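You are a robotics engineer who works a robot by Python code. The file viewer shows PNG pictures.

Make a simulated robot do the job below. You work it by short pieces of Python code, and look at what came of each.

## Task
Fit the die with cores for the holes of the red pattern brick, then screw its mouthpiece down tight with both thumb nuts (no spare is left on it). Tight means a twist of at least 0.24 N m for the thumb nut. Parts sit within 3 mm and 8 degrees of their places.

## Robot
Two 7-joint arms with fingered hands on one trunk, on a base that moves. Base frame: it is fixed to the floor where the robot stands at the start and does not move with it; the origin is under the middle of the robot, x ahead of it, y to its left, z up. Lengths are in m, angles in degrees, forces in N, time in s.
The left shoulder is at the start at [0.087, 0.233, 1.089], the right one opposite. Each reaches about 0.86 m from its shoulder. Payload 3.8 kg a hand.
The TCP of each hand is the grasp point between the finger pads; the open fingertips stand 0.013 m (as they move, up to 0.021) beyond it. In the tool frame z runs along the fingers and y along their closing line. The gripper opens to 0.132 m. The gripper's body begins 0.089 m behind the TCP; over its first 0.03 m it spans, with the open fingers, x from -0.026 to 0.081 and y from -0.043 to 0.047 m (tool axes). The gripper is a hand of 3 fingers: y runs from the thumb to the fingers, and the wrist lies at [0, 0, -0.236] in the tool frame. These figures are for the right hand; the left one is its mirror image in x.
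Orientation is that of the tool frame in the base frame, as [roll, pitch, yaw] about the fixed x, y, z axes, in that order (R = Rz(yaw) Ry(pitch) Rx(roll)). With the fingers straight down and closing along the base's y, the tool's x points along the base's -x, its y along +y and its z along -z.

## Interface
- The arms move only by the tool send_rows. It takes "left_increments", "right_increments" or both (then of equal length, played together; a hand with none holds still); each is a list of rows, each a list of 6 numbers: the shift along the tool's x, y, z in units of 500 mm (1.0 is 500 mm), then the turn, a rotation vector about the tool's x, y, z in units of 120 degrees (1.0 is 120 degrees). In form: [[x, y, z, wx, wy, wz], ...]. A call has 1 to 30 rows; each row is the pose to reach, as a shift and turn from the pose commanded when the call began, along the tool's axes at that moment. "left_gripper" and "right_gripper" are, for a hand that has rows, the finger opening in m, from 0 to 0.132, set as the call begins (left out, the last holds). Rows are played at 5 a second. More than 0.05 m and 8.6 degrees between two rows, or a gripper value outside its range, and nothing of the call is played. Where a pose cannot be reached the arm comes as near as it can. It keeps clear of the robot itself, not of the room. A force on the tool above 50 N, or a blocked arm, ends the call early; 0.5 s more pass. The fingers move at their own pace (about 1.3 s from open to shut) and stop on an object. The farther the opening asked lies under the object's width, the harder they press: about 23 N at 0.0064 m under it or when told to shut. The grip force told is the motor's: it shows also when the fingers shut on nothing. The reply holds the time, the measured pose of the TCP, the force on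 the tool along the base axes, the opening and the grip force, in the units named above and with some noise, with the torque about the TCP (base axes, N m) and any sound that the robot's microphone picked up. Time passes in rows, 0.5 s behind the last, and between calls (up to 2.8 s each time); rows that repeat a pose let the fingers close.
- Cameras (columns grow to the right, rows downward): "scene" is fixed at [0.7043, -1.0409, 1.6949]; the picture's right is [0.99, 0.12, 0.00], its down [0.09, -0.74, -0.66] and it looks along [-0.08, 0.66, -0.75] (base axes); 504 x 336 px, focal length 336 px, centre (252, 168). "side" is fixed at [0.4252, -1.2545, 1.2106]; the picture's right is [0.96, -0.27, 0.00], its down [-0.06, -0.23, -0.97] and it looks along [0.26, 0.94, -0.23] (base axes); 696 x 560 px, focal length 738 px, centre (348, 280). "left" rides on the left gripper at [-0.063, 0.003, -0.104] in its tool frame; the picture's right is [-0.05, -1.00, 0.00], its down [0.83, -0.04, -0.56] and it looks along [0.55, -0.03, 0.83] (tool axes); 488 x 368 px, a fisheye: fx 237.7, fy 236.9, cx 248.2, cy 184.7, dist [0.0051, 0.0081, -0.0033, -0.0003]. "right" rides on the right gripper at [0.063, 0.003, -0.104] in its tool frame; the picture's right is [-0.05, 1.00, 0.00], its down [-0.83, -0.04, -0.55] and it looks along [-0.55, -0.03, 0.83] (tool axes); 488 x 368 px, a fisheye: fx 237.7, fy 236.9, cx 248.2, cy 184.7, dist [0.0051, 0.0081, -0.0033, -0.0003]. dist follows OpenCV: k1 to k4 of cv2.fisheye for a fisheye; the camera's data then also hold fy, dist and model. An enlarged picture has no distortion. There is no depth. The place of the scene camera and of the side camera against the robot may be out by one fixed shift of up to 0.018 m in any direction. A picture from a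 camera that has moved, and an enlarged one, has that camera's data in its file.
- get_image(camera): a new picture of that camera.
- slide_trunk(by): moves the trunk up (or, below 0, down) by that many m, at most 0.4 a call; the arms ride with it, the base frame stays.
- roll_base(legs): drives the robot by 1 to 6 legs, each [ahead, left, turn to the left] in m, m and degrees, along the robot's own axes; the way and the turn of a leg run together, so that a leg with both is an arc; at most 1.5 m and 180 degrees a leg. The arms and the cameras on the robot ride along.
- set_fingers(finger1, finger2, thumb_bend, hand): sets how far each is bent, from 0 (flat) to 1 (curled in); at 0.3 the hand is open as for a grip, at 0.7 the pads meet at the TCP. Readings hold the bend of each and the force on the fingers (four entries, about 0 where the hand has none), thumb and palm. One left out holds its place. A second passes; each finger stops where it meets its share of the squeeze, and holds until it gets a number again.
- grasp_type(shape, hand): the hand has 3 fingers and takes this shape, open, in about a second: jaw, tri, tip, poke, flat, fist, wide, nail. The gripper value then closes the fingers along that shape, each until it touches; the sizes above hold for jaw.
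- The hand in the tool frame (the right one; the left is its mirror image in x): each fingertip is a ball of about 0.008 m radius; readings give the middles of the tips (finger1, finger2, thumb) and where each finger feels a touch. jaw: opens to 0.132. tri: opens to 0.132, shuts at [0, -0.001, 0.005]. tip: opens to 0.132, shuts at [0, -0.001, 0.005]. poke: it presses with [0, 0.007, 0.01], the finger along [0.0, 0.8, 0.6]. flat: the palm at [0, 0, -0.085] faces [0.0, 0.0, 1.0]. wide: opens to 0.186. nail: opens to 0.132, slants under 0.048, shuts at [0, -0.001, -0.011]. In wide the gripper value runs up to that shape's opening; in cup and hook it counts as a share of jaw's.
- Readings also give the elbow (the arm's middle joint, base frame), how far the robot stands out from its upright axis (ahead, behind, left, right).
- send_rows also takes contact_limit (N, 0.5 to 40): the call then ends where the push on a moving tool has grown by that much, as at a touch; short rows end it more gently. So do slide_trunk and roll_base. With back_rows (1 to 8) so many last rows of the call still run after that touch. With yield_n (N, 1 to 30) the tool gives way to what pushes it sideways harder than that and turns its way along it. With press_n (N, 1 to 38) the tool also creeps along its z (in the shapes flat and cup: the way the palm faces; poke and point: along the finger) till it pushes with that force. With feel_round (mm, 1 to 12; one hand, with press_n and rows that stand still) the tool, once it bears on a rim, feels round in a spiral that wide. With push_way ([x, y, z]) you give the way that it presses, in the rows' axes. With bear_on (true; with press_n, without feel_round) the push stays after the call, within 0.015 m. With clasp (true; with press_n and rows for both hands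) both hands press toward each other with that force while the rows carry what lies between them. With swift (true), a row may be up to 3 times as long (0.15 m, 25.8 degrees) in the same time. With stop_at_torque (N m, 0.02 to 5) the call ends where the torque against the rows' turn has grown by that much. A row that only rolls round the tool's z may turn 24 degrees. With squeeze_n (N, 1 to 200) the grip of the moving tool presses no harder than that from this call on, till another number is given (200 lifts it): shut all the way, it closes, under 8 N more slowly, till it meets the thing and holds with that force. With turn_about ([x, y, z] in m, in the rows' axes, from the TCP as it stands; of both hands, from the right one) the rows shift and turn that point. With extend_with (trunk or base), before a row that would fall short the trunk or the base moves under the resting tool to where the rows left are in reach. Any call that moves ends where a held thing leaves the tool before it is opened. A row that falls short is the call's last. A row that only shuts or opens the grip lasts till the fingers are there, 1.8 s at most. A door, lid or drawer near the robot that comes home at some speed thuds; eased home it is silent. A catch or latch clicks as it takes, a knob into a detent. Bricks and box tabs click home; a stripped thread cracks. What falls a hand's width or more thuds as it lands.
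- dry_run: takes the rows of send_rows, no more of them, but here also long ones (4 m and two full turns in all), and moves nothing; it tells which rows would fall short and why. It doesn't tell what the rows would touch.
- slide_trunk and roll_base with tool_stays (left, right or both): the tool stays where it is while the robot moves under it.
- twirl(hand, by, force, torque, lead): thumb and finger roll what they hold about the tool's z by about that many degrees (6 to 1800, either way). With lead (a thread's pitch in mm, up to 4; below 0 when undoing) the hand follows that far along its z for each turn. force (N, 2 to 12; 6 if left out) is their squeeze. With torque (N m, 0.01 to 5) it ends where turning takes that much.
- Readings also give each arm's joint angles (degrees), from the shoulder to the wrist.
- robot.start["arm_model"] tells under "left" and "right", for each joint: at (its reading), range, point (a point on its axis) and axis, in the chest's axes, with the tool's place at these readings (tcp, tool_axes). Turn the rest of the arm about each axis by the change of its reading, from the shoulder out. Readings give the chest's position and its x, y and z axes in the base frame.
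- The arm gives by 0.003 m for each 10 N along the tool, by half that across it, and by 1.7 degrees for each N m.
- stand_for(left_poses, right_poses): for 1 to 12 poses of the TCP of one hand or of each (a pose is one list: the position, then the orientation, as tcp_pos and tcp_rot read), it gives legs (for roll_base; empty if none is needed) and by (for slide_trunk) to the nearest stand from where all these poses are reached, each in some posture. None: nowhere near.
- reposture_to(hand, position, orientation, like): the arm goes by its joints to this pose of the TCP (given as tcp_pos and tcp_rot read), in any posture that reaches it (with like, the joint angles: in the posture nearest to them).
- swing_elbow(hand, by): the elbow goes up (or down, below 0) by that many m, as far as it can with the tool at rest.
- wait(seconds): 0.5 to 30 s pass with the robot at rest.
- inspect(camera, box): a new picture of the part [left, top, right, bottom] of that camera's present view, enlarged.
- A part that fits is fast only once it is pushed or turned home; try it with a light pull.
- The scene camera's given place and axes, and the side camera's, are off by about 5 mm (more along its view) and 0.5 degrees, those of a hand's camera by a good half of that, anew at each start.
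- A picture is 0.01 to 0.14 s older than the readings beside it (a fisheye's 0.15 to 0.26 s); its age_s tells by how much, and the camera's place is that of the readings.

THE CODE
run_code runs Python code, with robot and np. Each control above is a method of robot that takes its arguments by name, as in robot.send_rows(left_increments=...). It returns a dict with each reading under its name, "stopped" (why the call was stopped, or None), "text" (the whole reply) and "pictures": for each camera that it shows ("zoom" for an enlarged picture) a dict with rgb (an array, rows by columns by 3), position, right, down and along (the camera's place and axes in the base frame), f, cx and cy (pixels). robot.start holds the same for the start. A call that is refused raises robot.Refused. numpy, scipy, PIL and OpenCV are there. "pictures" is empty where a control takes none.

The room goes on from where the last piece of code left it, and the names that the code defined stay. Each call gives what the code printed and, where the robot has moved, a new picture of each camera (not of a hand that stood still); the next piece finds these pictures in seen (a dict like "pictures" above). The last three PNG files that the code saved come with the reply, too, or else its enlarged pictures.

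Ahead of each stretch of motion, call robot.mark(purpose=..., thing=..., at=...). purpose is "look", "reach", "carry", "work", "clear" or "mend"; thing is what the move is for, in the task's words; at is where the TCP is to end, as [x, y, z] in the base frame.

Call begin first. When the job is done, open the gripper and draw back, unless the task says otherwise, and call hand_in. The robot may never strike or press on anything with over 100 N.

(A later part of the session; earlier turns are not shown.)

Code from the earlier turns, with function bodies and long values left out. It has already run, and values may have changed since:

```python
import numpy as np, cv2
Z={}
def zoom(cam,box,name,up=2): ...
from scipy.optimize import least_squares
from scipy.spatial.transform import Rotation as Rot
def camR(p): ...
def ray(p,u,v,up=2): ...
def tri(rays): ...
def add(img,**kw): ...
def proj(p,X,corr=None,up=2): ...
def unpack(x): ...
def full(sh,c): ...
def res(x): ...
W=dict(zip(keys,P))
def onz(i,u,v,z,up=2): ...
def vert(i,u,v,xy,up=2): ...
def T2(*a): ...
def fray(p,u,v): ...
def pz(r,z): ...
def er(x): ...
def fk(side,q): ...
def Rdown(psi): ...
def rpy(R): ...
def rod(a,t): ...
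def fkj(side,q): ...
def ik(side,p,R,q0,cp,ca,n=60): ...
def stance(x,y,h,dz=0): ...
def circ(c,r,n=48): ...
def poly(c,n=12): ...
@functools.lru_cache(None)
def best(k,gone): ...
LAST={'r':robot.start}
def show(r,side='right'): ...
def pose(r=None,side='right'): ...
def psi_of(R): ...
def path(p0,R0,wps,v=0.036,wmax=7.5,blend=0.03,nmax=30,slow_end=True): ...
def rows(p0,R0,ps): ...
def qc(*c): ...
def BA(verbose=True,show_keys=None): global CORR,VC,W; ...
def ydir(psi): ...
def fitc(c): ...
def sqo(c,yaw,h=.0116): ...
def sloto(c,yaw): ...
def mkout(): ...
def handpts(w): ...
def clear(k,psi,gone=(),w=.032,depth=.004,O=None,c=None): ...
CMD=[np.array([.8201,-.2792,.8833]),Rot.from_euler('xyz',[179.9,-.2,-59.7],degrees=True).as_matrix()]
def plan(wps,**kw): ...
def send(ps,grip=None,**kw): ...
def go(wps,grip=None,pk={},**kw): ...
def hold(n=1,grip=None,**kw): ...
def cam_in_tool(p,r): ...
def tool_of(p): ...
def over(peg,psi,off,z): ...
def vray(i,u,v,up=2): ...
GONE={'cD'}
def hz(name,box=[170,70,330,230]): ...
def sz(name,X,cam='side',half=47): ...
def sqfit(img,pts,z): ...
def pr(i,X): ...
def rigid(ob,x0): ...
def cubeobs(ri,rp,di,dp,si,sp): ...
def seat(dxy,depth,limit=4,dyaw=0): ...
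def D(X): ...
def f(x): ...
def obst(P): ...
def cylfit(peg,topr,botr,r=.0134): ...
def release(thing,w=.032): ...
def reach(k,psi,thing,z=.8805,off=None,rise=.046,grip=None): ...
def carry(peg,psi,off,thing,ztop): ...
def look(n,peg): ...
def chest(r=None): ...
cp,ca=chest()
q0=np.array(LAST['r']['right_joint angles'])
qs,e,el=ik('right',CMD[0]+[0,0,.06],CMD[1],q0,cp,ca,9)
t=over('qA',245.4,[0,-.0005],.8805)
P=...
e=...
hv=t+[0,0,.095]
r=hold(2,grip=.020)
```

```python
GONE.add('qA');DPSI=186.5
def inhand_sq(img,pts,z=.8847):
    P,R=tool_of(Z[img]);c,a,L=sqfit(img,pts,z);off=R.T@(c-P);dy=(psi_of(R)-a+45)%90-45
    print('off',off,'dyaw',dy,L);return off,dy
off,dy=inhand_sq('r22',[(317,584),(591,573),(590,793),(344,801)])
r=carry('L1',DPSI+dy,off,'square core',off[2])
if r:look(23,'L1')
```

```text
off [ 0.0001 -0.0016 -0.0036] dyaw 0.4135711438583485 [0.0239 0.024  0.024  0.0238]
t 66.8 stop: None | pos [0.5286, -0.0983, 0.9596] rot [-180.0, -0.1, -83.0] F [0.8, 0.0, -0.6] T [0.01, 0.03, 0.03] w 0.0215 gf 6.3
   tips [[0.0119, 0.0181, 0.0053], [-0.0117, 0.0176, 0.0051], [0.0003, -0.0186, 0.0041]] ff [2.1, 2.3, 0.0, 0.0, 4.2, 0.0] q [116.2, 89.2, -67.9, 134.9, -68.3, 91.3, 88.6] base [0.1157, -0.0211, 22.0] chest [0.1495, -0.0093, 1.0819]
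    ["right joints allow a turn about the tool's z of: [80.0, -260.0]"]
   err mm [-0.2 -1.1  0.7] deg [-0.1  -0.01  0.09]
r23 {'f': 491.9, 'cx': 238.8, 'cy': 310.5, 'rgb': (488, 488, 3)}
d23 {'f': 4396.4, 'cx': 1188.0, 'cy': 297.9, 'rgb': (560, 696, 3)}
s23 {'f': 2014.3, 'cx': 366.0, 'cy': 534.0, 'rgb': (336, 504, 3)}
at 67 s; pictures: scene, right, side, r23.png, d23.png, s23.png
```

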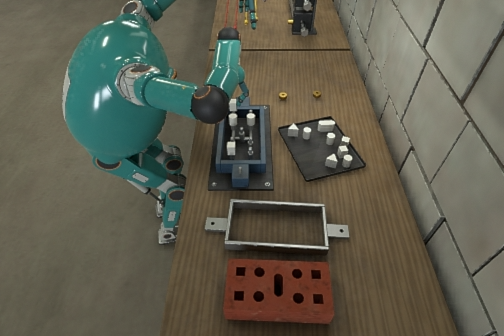

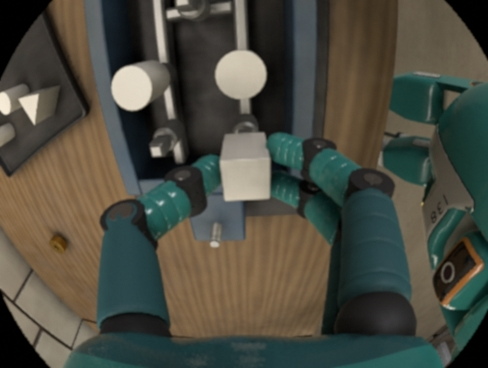

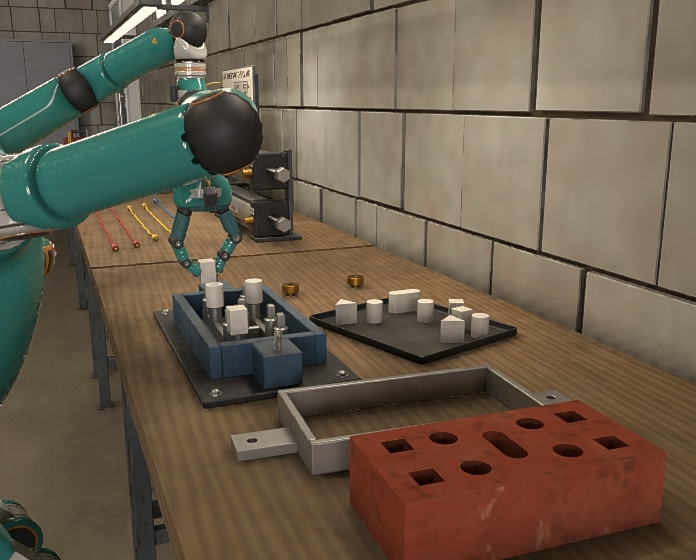

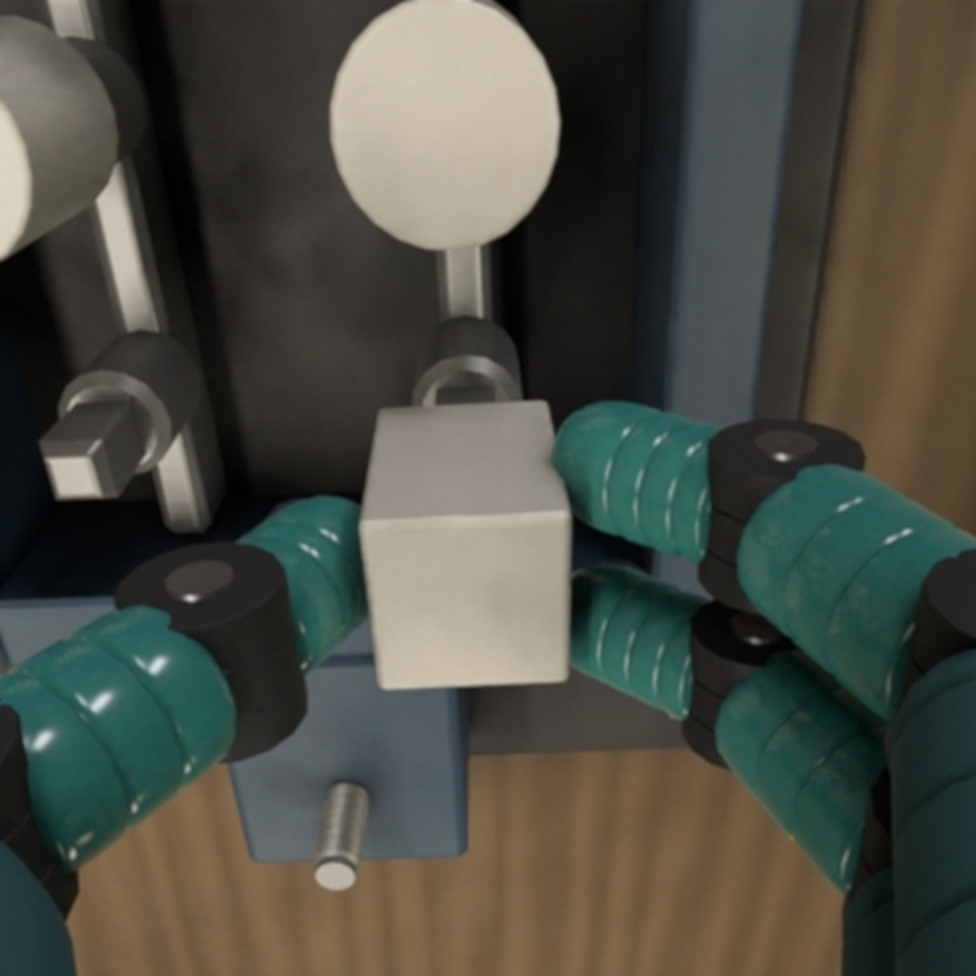

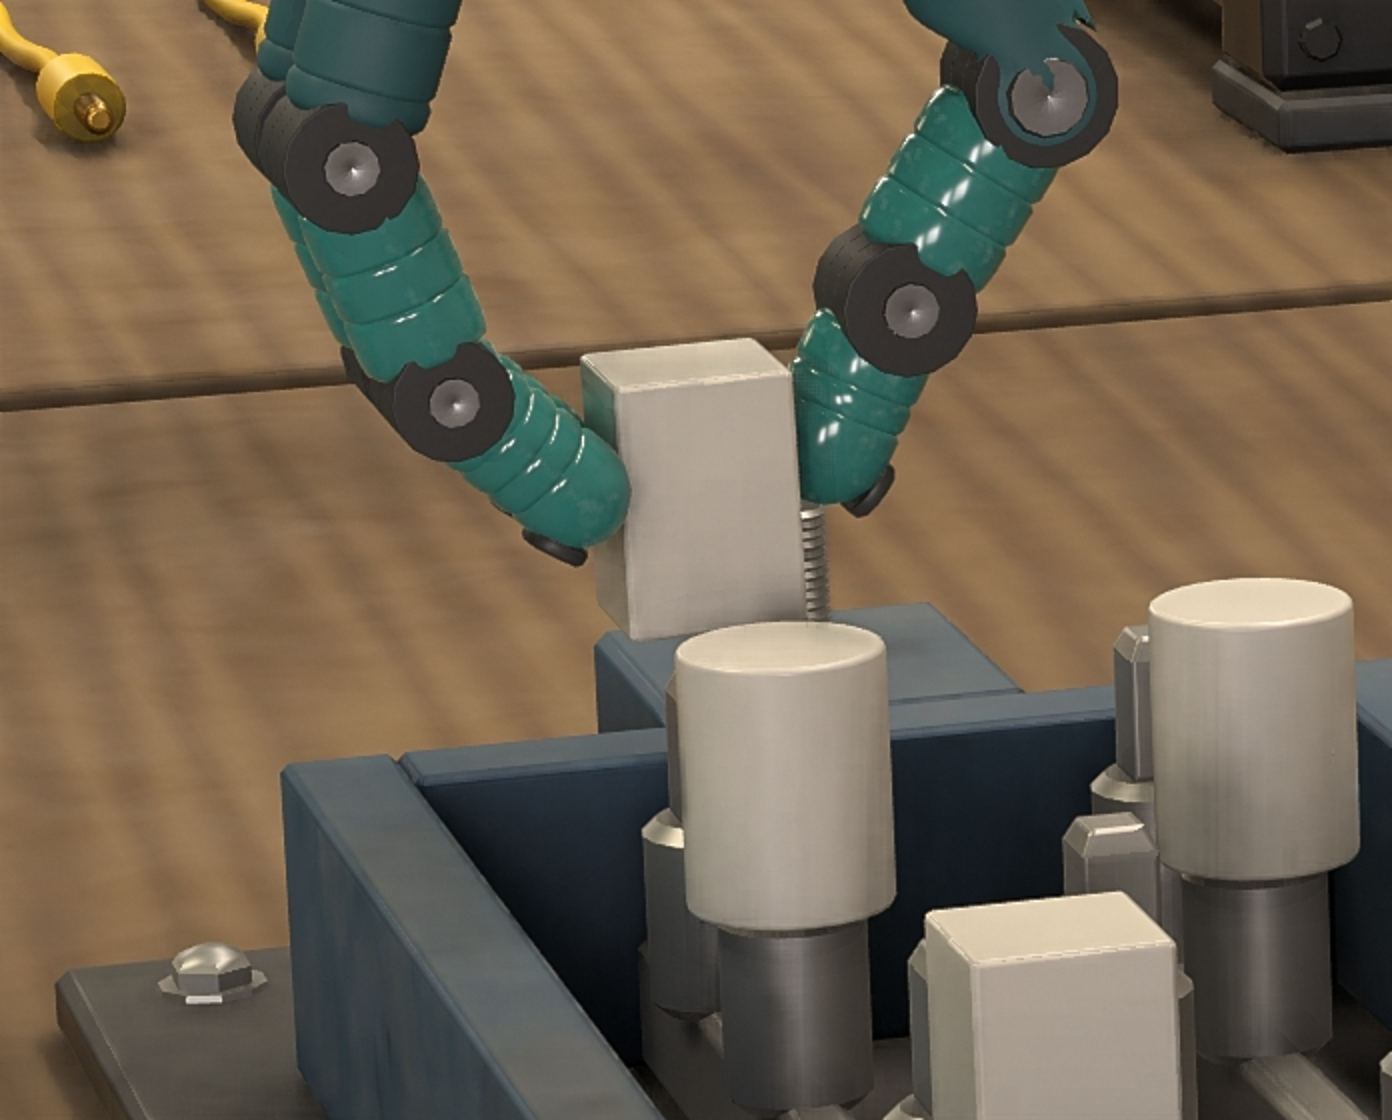

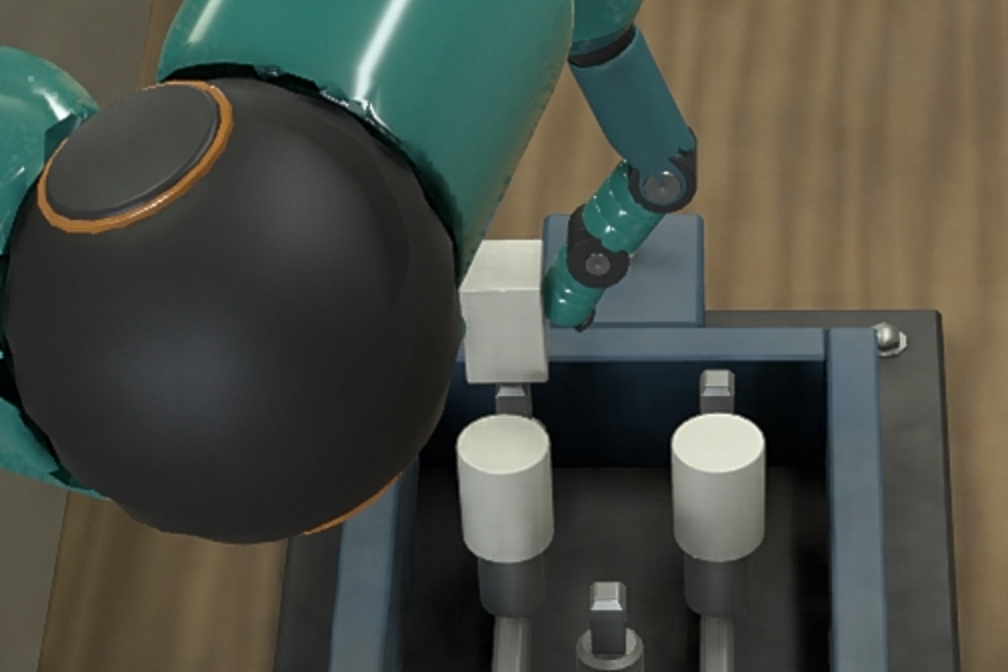

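```python
def sqcheck(n,peg,dp,sp):
    x,e=rigid(cubeobs('r%d'%n,[],'d%d'%n,dp,'s%d'%n,sp),np.r_[W[peg],0,0,.115])
    print('foot-peg',np.round((x[:3]-W[peg])*1e3,1),np.round(np.degrees(x[3:]),1),e);return x[:3]-W[peg],np.degrees(x[5])
d,yw=sqcheck(23,'L1',[(617,391),(792,372),(752,338),(581,355),(630,640),None],[(460,290),(542,290),(543,240),None,(467,383),(547,382)])
if np.abs(d[:2]).max()<.004:
    r=seat(-d[:2]+[0,-.0003],d[2]+.020)
    sz('d24',W['L1']+[0,0,.005])
```

```text
foot-peg [-0.7  0.1  7.5] [ 0.2 -0.5  7.2] 6.296897917635306
t 69.1 stop: None | pos [0.5297, -0.0972, 0.9313] rot [-180.0, 0.0, -83.0] F [0.4, 1.7, 2.1] T [0.01, 0.03, -0.01] w 0.0219 gf 6.4
   tips [[0.0119, 0.0181, 0.0053], [-0.0117, 0.0176, 0.0051], [0.0002, -0.0188, 0.0027]] ff [2.3, 2.8, 0.0, 0.1, 5.0, 0.0] q [112.3, 89.0, -69.4, 136.6, -72.8, 88.0, 88.9] base [0.1156, -0.0211, 22.0] chest [0.1493, -0.0091, 1.082]
    ["right joints allow a turn about the tool's z of: [80.0, -260.0]"]
   err mm [0.2 0.4 1.8] deg [ 0.   -0.    0.09]
d24 {'f': 4396.4, 'cx': 1188.0, 'cy': 262.1, 'rgb': (560, 696, 3)}
at 69 s; pictures: scene, right, side, d24.png
```

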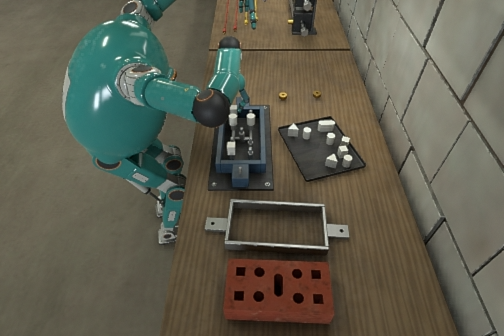

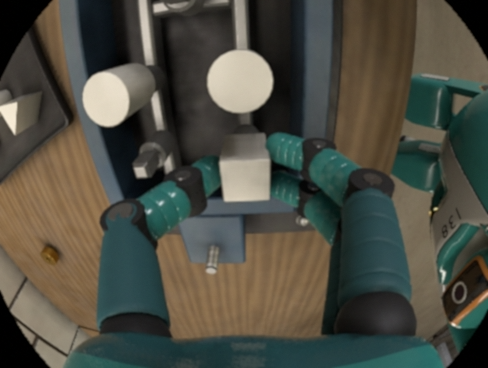

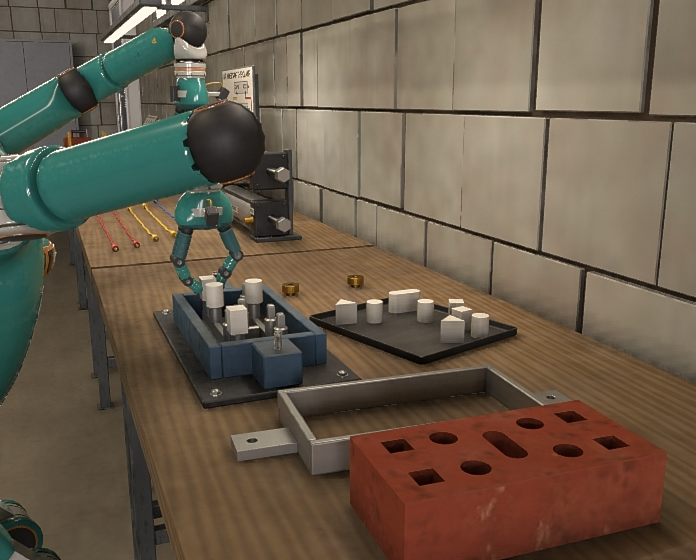

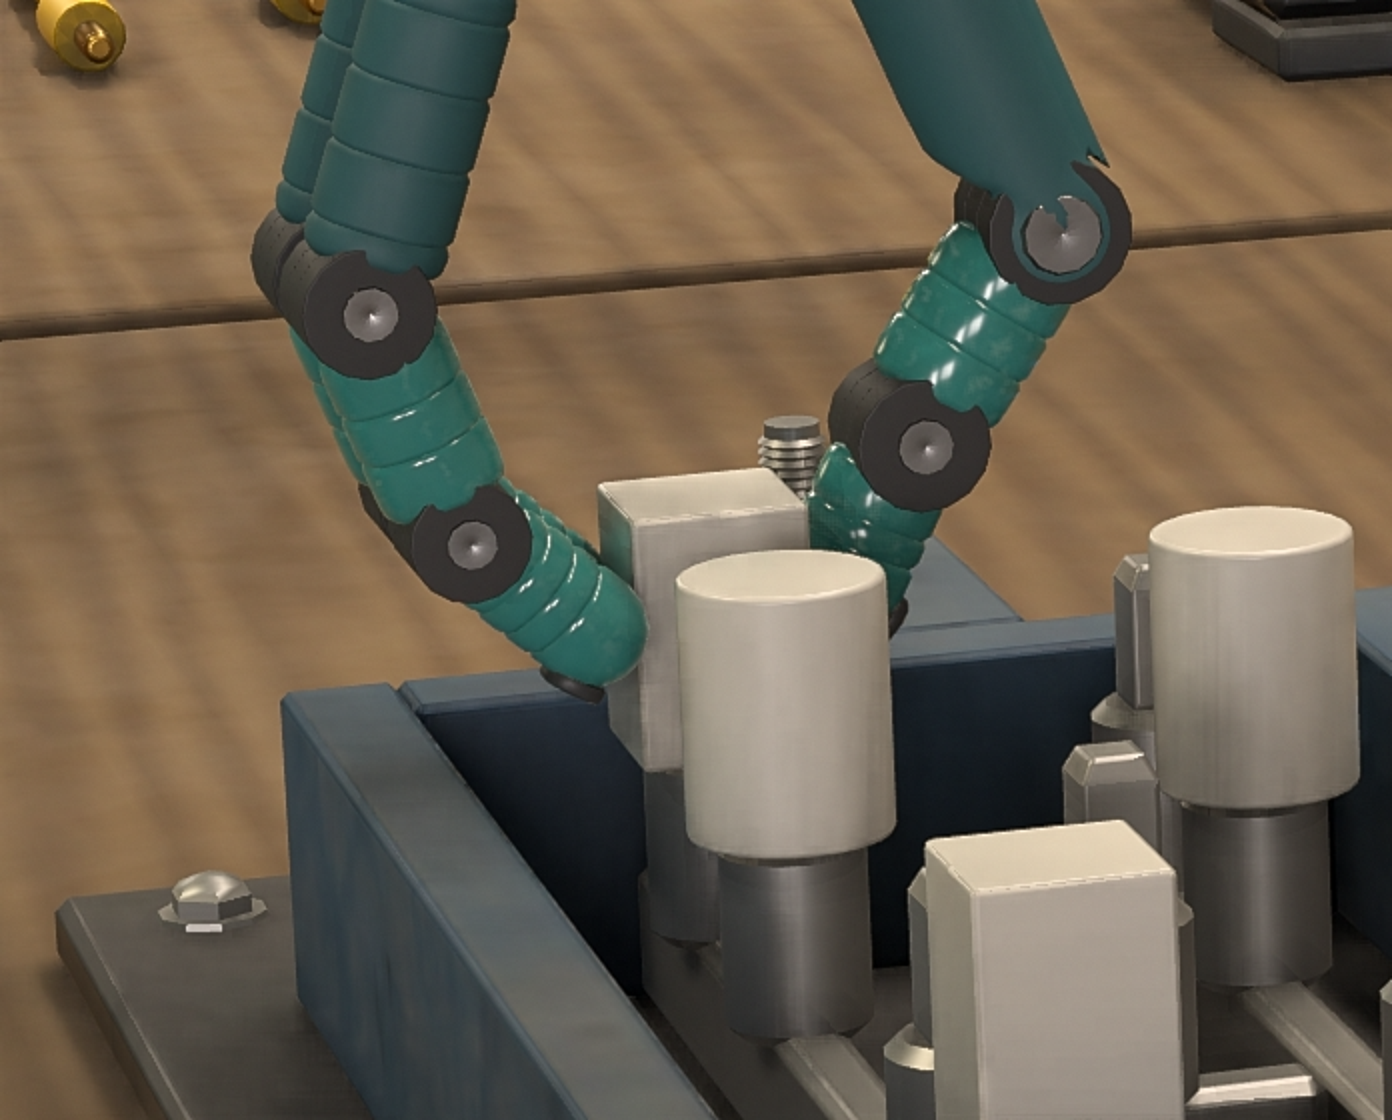

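```python
release('square core',.032)
print(clear('slot',277.4,GONE,.032,.005))
r=reach('slot',277.4,'slot core')
if r and not r['stopped']:
    r=hold(2,grip=.0185)
    hz('r25',[150,40,350,240])
```

```text
t 70.2 stop: None | pos [0.5298, -0.0966, 0.9285] rot [-180.0, -0.1, -83.0] F [0.4, 0.2, 0.2] T [0.01, 0.03, -0.04] w 0.0319 gf 0.0
   tips [[0.0113, 0.0226, 0.0048], [-0.012, 0.024, 0.0044], [-0.0001, -0.0243, 0.0042]] ff [0.0, 0.0, 0.0, 0.0, 0.0, 0.0] q [112.2, 88.9, -69.5, 136.7, -73.0, 88.0, 89.0] base [0.1156, -0.0211, 22.0] chest [0.1494, -0.0093, 1.0819]
    ["right joints allow a turn about the tool's z of: [80.0, -260.0]"]
   err mm [ 0.3  1.  -1. ] deg [-0.1  -0.01  0.09]
0.008569447093831051
t 74.4 stop: None | pos [0.8716, -0.0848, 0.8791] rot [-179.8, 0.0, 7.4] F [-0.7, 0.1, -0.8] T [0.02, -0.01, -0.01] w 0.0325 gf 0.0
   tips [[0.0113, 0.0226, 0.0048], [-0.012, 0.024, 0.0044], [-0.0003, -0.025, 0.004]] ff [0.1, 0.1, 0.0, 0.0, 0.0, 0.1] q [108.9, 52.3, -71.9, 38.0, -89.1, 92.4, -65.7] base [0.1156, -0.0211, 22.0] chest [0.1485, -0.0102, 1.0824]
    ["right joints allow a turn about the tool's z of: [230.0, -100.0]"]
   err mm [ 1.2  0.5 -1.4] deg [0.2  0.03 0.  ]
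t 75.9 stop: None | pos [0.8717, -0.0849, 0.8789] rot [-179.8, 0.0, 7.4] F [0.6, -0.6, 0.9] T [0.01, -0.01, 0.02] w 0.022 gf 13.2
   tips [[0.0123, 0.0168, 0.0034], [-0.0121, 0.0168, 0.0049], [0.0004, -0.017, 0.0032]] ff [5.7, 6.1, 0.0, 0.1, 11.7, 0.0] q [108.8, 52.3, -71.9, 38.0, -89.1, 92.4, -65.7] base [0.1157, -0.0211, 22.0] chest [0.1485, -0.0103, 1.0824]
    ["right joints allow a turn about the tool's z of: [230.0, -100.0]"]
   err mm [ 1.3  0.4 -1.6] deg [0.2  0.03 0.  ]
r25 {'f': 472.5, 'cx': 238.8, 'cy': 361.5, 'rgb': (488, 488, 3)}
at 76 s; pictures: scene, right, side, r25.png
```

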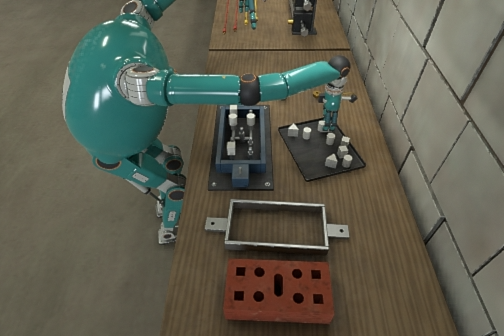

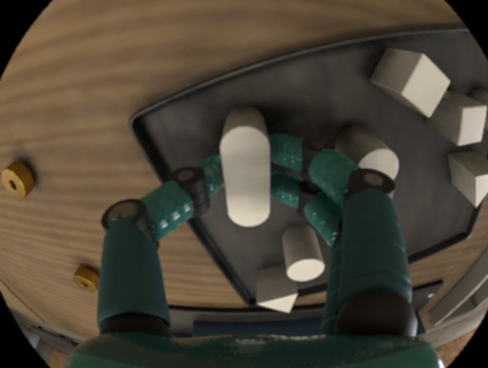

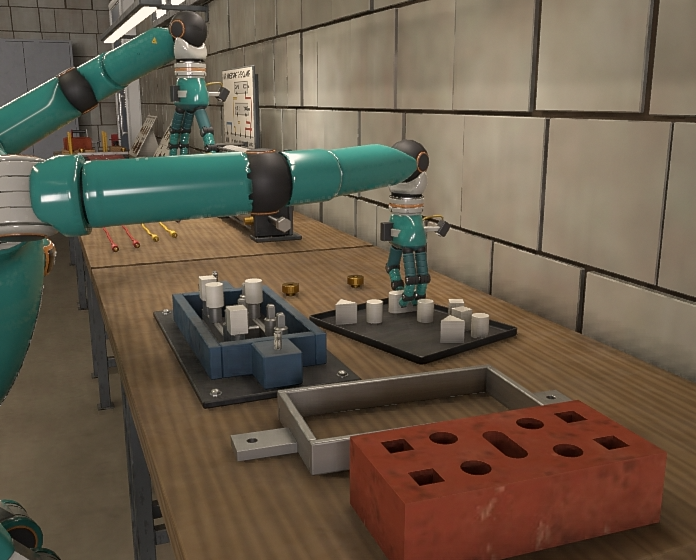

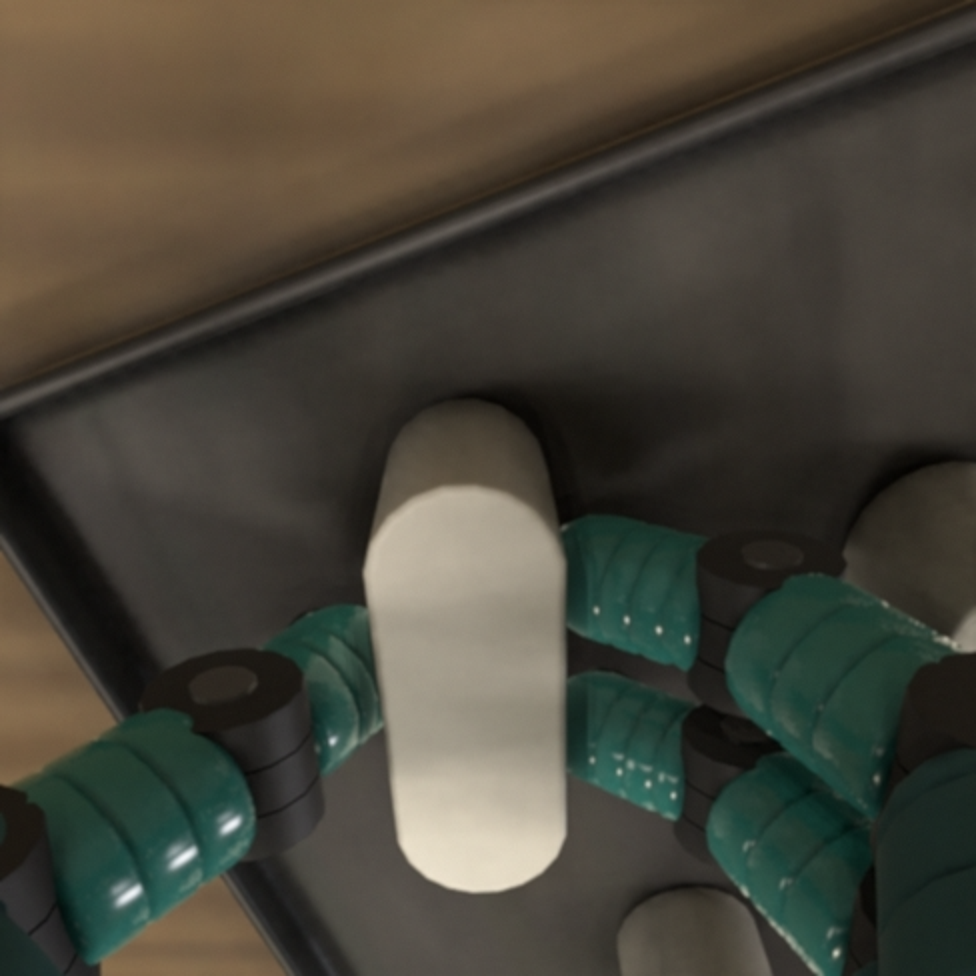

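```python
GONE.add('slot')
P,R=tool_of(Z['r25']);c=np.array([R.T@(onz('r25',*q,.8847)-P) for q in [(468,485),(484,892),(364,575),(398,840),(566,568),(566,830)]]);print(c)
off=np.array([(c[0,0]+c[1,0])/2,c[2:,1].mean(),c[0,2]]);dy=np.degrees(np.arctan2((c[2,1]-c[3,1]+c[4,1]-c[5,1]),(c[2,0]-c[3,0]+c[4,0]-c[5,0])));print(off,dy)
r=carry('C',DPSI+90+dy,off,'slot core',off[2])
if r:look(26,'C')
```

```text
[[ 0.0295  0.0003 -0.0048]
 [-0.0297 -0.0007 -0.0049]
 [ 0.0197 -0.012  -0.0048]
 [-0.0195 -0.0119 -0.0049]
 [ 0.0194  0.0107 -0.0048]
 [-0.0188  0.0108 -0.0049]]
[-0.0001 -0.0006 -0.0048] -0.13575612399359951
t 80.0 stop: None | pos [0.5711, -0.1916, 0.9583] rot [179.9, 0.0, 6.5] F [1.0, 0.3, -1.7] T [0.0, 0.05, -0.01] w 0.0189 gf 1.8
   tips [[0.012, 0.0183, 0.005], [-0.0119, 0.018, 0.0062], [-0.001, -0.0187, 0.0039]] ff [1.2, 1.7, 0.0, 0.1, 3.1, 0.0] q [109.0, 107.8, -66.0, 131.0, -68.2, 91.3, -24.1] base [0.1156, -0.0211, 22.0] chest [0.1495, -0.0097, 1.0768]
    ["right joints allow a turn about the tool's z of: [190.0, -140.0]"]
   err mm [-1.  -1.7  0.5] deg [-0.1  -0.01  0.14]
r26 {'f': 491.9, 'cx': 238.8, 'cy': 310.5, 'rgb': (488, 488, 3)}
d26 {'f': 4396.4, 'cx': 985.4, 'cy': 226.4, 'rgb': (560, 696, 3)}
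s26 {'f': 1978.9, 'cx': 316.8, 'cy': 424.4, 'rgb': (336, 504, 3)}
at 80 s; pictures: scene, right, side, r26.png, d26.png, s26.png
```

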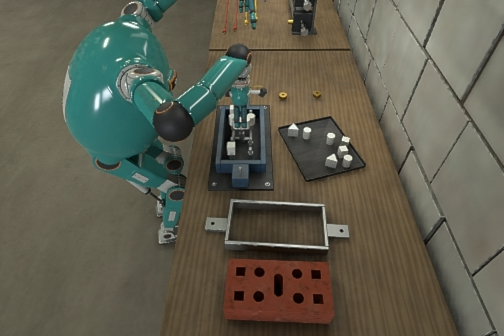

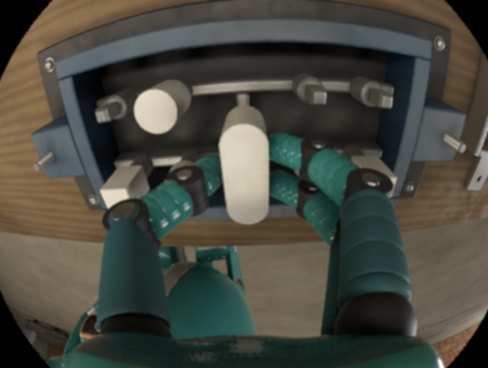

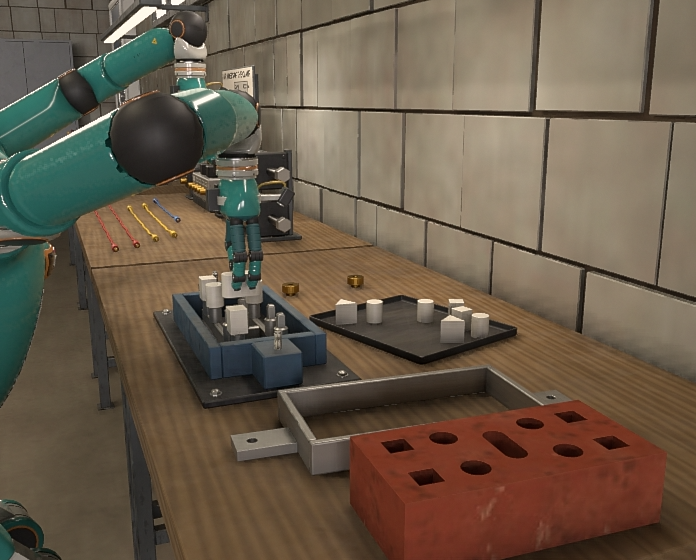

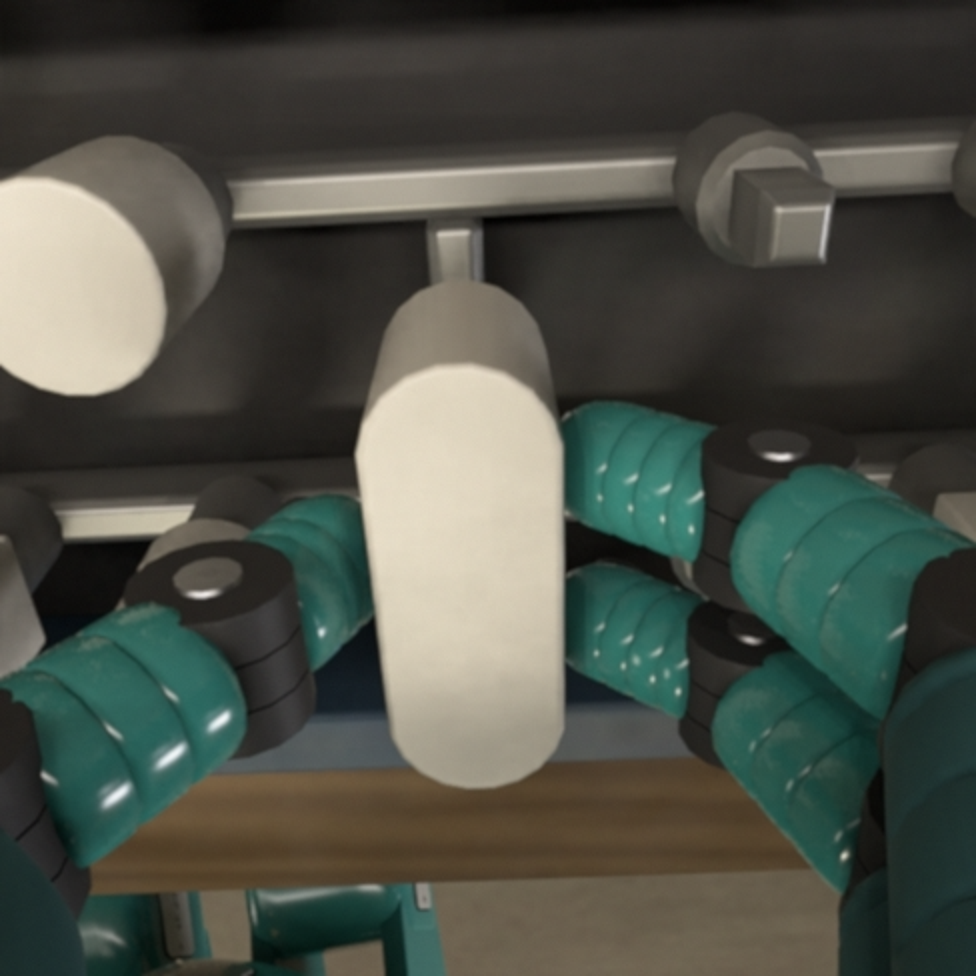

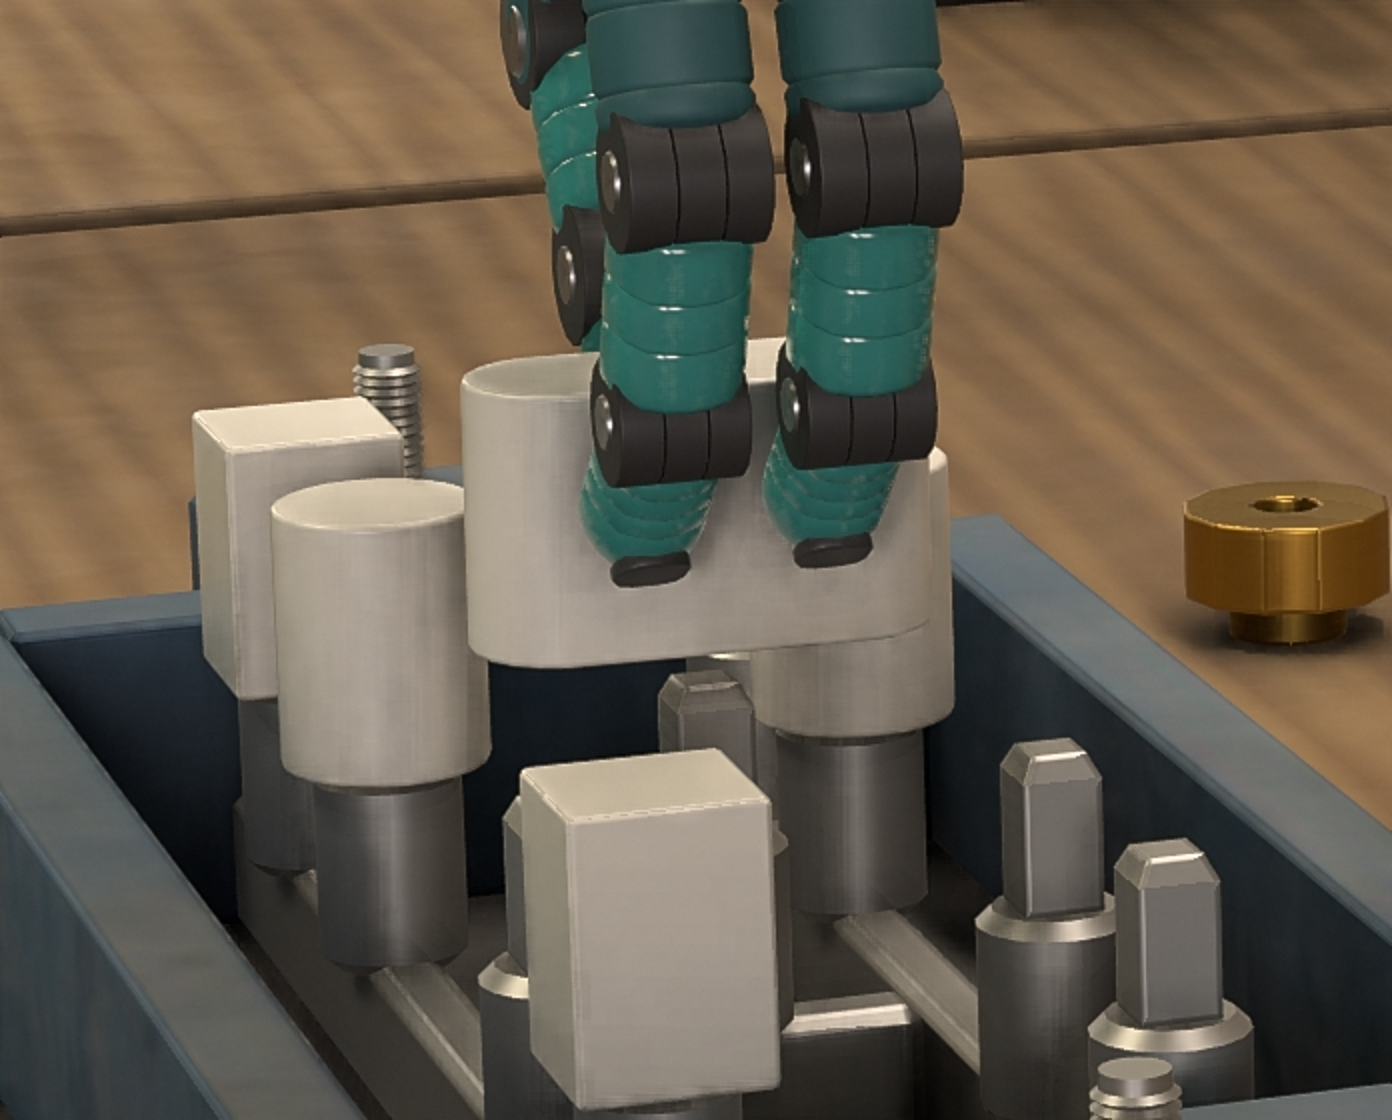

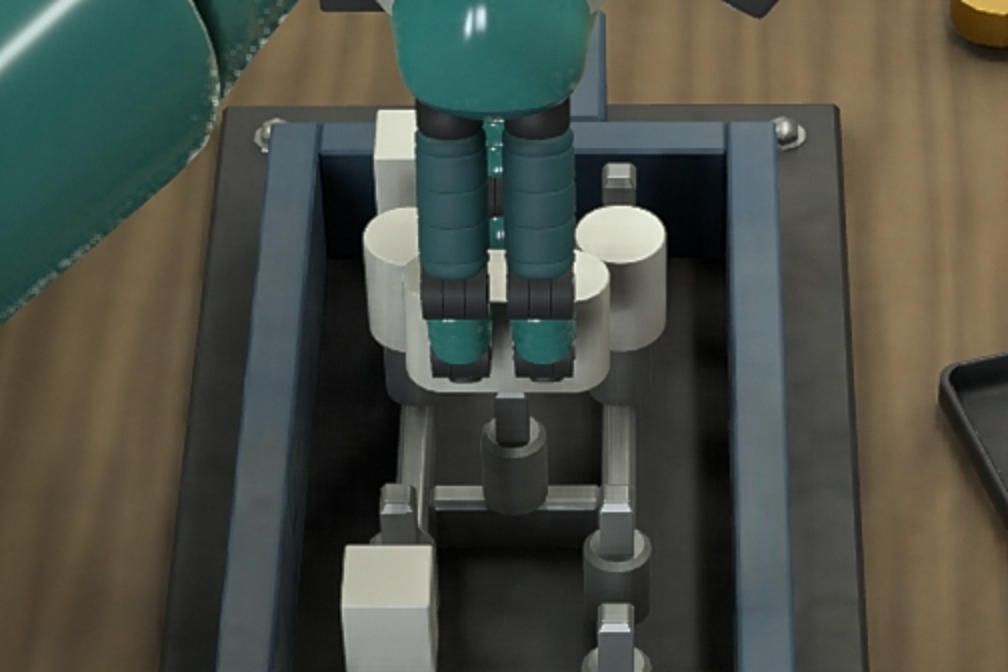

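```python
ang=np.linspace(-np.pi/2,np.pi/2,200);st=np.c_[.0183+.0113*np.cos(ang),.0113*np.sin(ang)]
STAD=np.r_[st,np.linspace(st[-1],-st[0],200),-st,np.linspace(-st[-1],st[0],200)]
def outfit(peg,OL,topr,botr):
    def f(x):
        R=Rot.from_rotvec(x[3:]).as_matrix();o_=[]
        for pts,z in((topr,.035),(botr,0)):
            X=x[:3]+np.c_[OL,np.full(len(OL),z)]@R.T
            for i,qs in pts.items():
                U=pr(i,X)
                for q in qs:
                    j=np.argmin(np.linalg.norm(U-q,axis=1));tn=U[(j+2)%len(U)]-U[j-2];tn/=np.linalg.norm(tn)
                    o_.append((U[j]-q)@[tn[1],-tn[0]])
        return np.r_[o_,x[3]*50,x[4]*50]
    s=least_squares(f,np.r_[W[peg]+[0,0,.007],0,0,.113],x_scale=1e-3,diff_step=None)
    print(np.round((s.x[:3]-W[peg])*1e3,1),np.round(np.degrees(s.x[3:]),1),np.round(s.fun,1));return s.x[:3]-W[peg]
d=outfit('C',STAD,{'d26':[(461,380),(590,398),(590,352),(760,340)],'s26':[(403,276),(609,276),(497,251),(497,302)]},{'d26':[(469,643),(600,664),(760,651),(930,617)],'s26':[(408,365),(610,366),(460,391),(560,391)]})
if np.abs(d[:2]).max()<.004:
    r=seat(-d[:2],d[2]+.020)
    sz('d27',W['C']+[0,0,.005])
```

```text
[-0.5  0.   5.7] [0.9 0.8 7. ] [-0.3  3.1 -1.4 -2.1 -0.9 -1.8 -3.3  1.4  0.3 -4.1 -2.8  0.  -1.4 -0.6 -1.5 -1.5  0.8  0.7]
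t 82.5 stop: stopped in row 8 (right hand): the force on the tool changed by as much as was asked; the commanded pose now lies on the row's line, as far along as the tool got | pos [0.5726, -0.1895, 0.9323] rot [179.9, 0.0, 6.5] F [-0.4, 0.0, 0.4] T [0.03, -0.03, 0.0] w 0.0199 gf 6.4
   tips [[0.0121, 0.0167, 0.0048], [-0.012, 0.0171, 0.005], [-0.001, -0.0187, 0.0039]] ff [2.7, 2.9, 0.1, 0.0, 5.9, 0.0] q [105.6, 107.5, -67.7, 132.6, -71.7, 87.2, -23.5] base [0.1157, -0.0211, 22.0] chest [0.1493, -0.0096, 1.0768]
    ["right joints allow a turn about the tool's z of: [190.0, -140.0]", "stopped in row 8 (right hand): the force on the tool changed by as much as was asked; the commanded pose now lies on the row's line, as far along as the tool got"]
d27 {'f': 4396.4, 'cx': 985.4, 'cy': 190.6, 'rgb': (560, 696, 3)}
at 82 s; pictures: scene, right, side, d27.png
```

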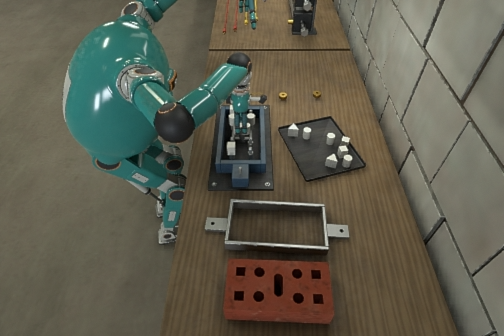

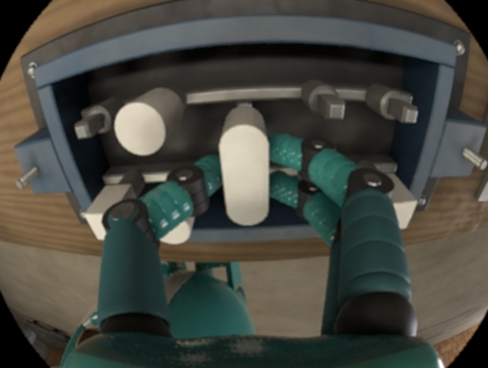

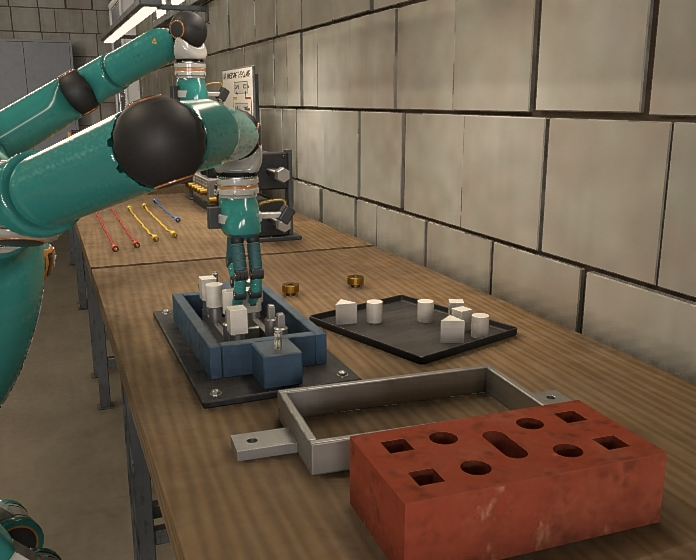

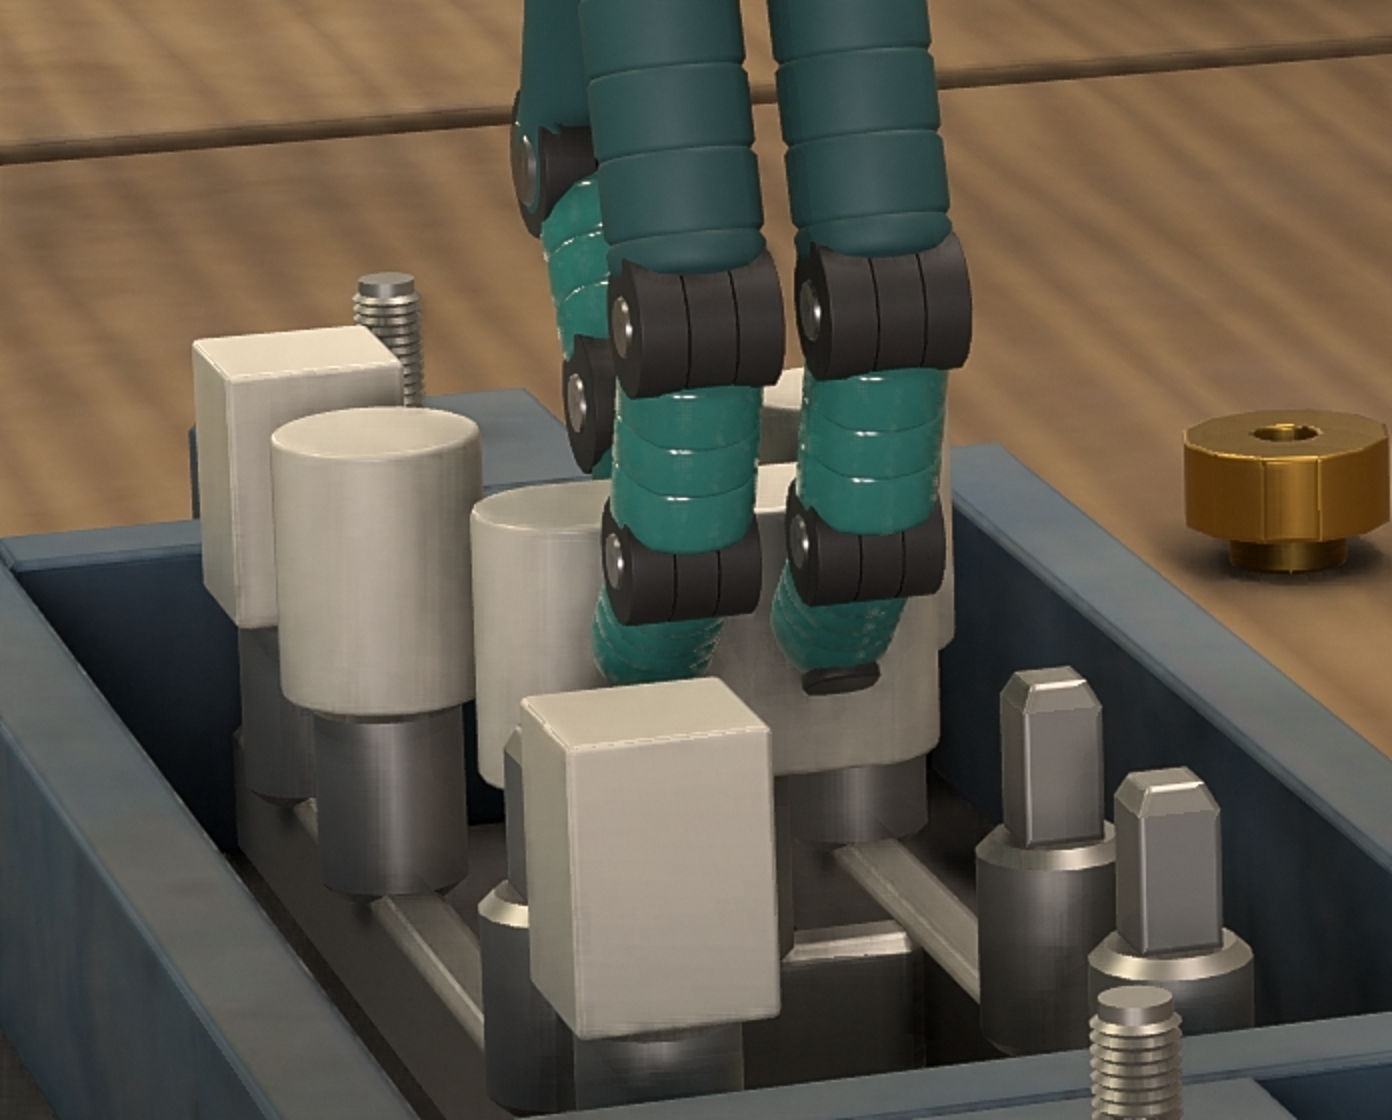

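```python
release('slot core',.032);OUT=mkout()
def bestpsi(k,g,cands):return sorted([(round(clear(k,p,g,.032,.005)*1000),p) for p in cands],key=lambda x:-min(x[0],14)+abs(x[1]-200)*.01)[:4]
rng=list(range(100,360,10))
print('cA',bestpsi('cA',GONE,rng));print('cB',bestpsi('cB',GONE|{'cA'},rng))
print('cE',bestpsi('cE',GONE|{'cA'},rng))
for extra in ({'cA','cB'},{'cA'},{'cA','cE'}):
    print(extra,'qC',bestpsi('qC',GONE|extra,[72,162,252,342]),'qD',bestpsi('qD',GONE|extra|{'qC'},[107.7,197.7,287.7,377.7]))
```

```text
t 83.7 stop: None | pos [0.5727, -0.1897, 0.932] rot [-180.0, 0.0, 6.5] F [-0.5, -0.3, 0.6] T [0.0, -0.01, -0.02] w 0.031 gf 0.1
   tips [[0.0115, 0.0227, 0.0054], [-0.0117, 0.0239, 0.0048], [-0.0006, -0.0251, 0.004]] ff [0.0, 0.0, 0.0, 0.0, 0.0, 0.0] q [105.6, 107.5, -67.7, 132.6, -71.7, 87.1, -23.6] base [0.1157, -0.0211, 22.0] chest [0.1494, -0.0097, 1.0768]
    ["right joints allow a turn about the tool's z of: [190.0, -140.0]"]
   err mm [ 0.1  0.2 -0.3] deg [0.   0.   0.14]
cA [(15, 260), (19, 270), (23, 280), (23, 290)]
cB [(18, 220), (23, 230), (26, 240), (20, 250)]
cE [(4, 330), (3, 340), (1, 250), (0, 240)]
{'cB', 'cA'} qC [(25, 162), (17, 342), (-5, 72), (-7, 252)] qD [(9, 377.7), (-4, 197.7), (-8, 287.7), (-9, 107.7)]
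{'cA'} qC [(-3, 342), (-5, 162), (-5, 72), (-7, 252)] qD [(9, 377.7), (-4, 197.7), (-8, 287.7), (-9, 107.7)]
{'cE', 'cA'} qC [(-3, 342), (-5, 162), (-5, 72), (-7, 252)] qD [(18, 287.7), (9, 107.7), (9, 377.7), (-4, 197.7)]
at 84 s; pictures: scene, right, side
```

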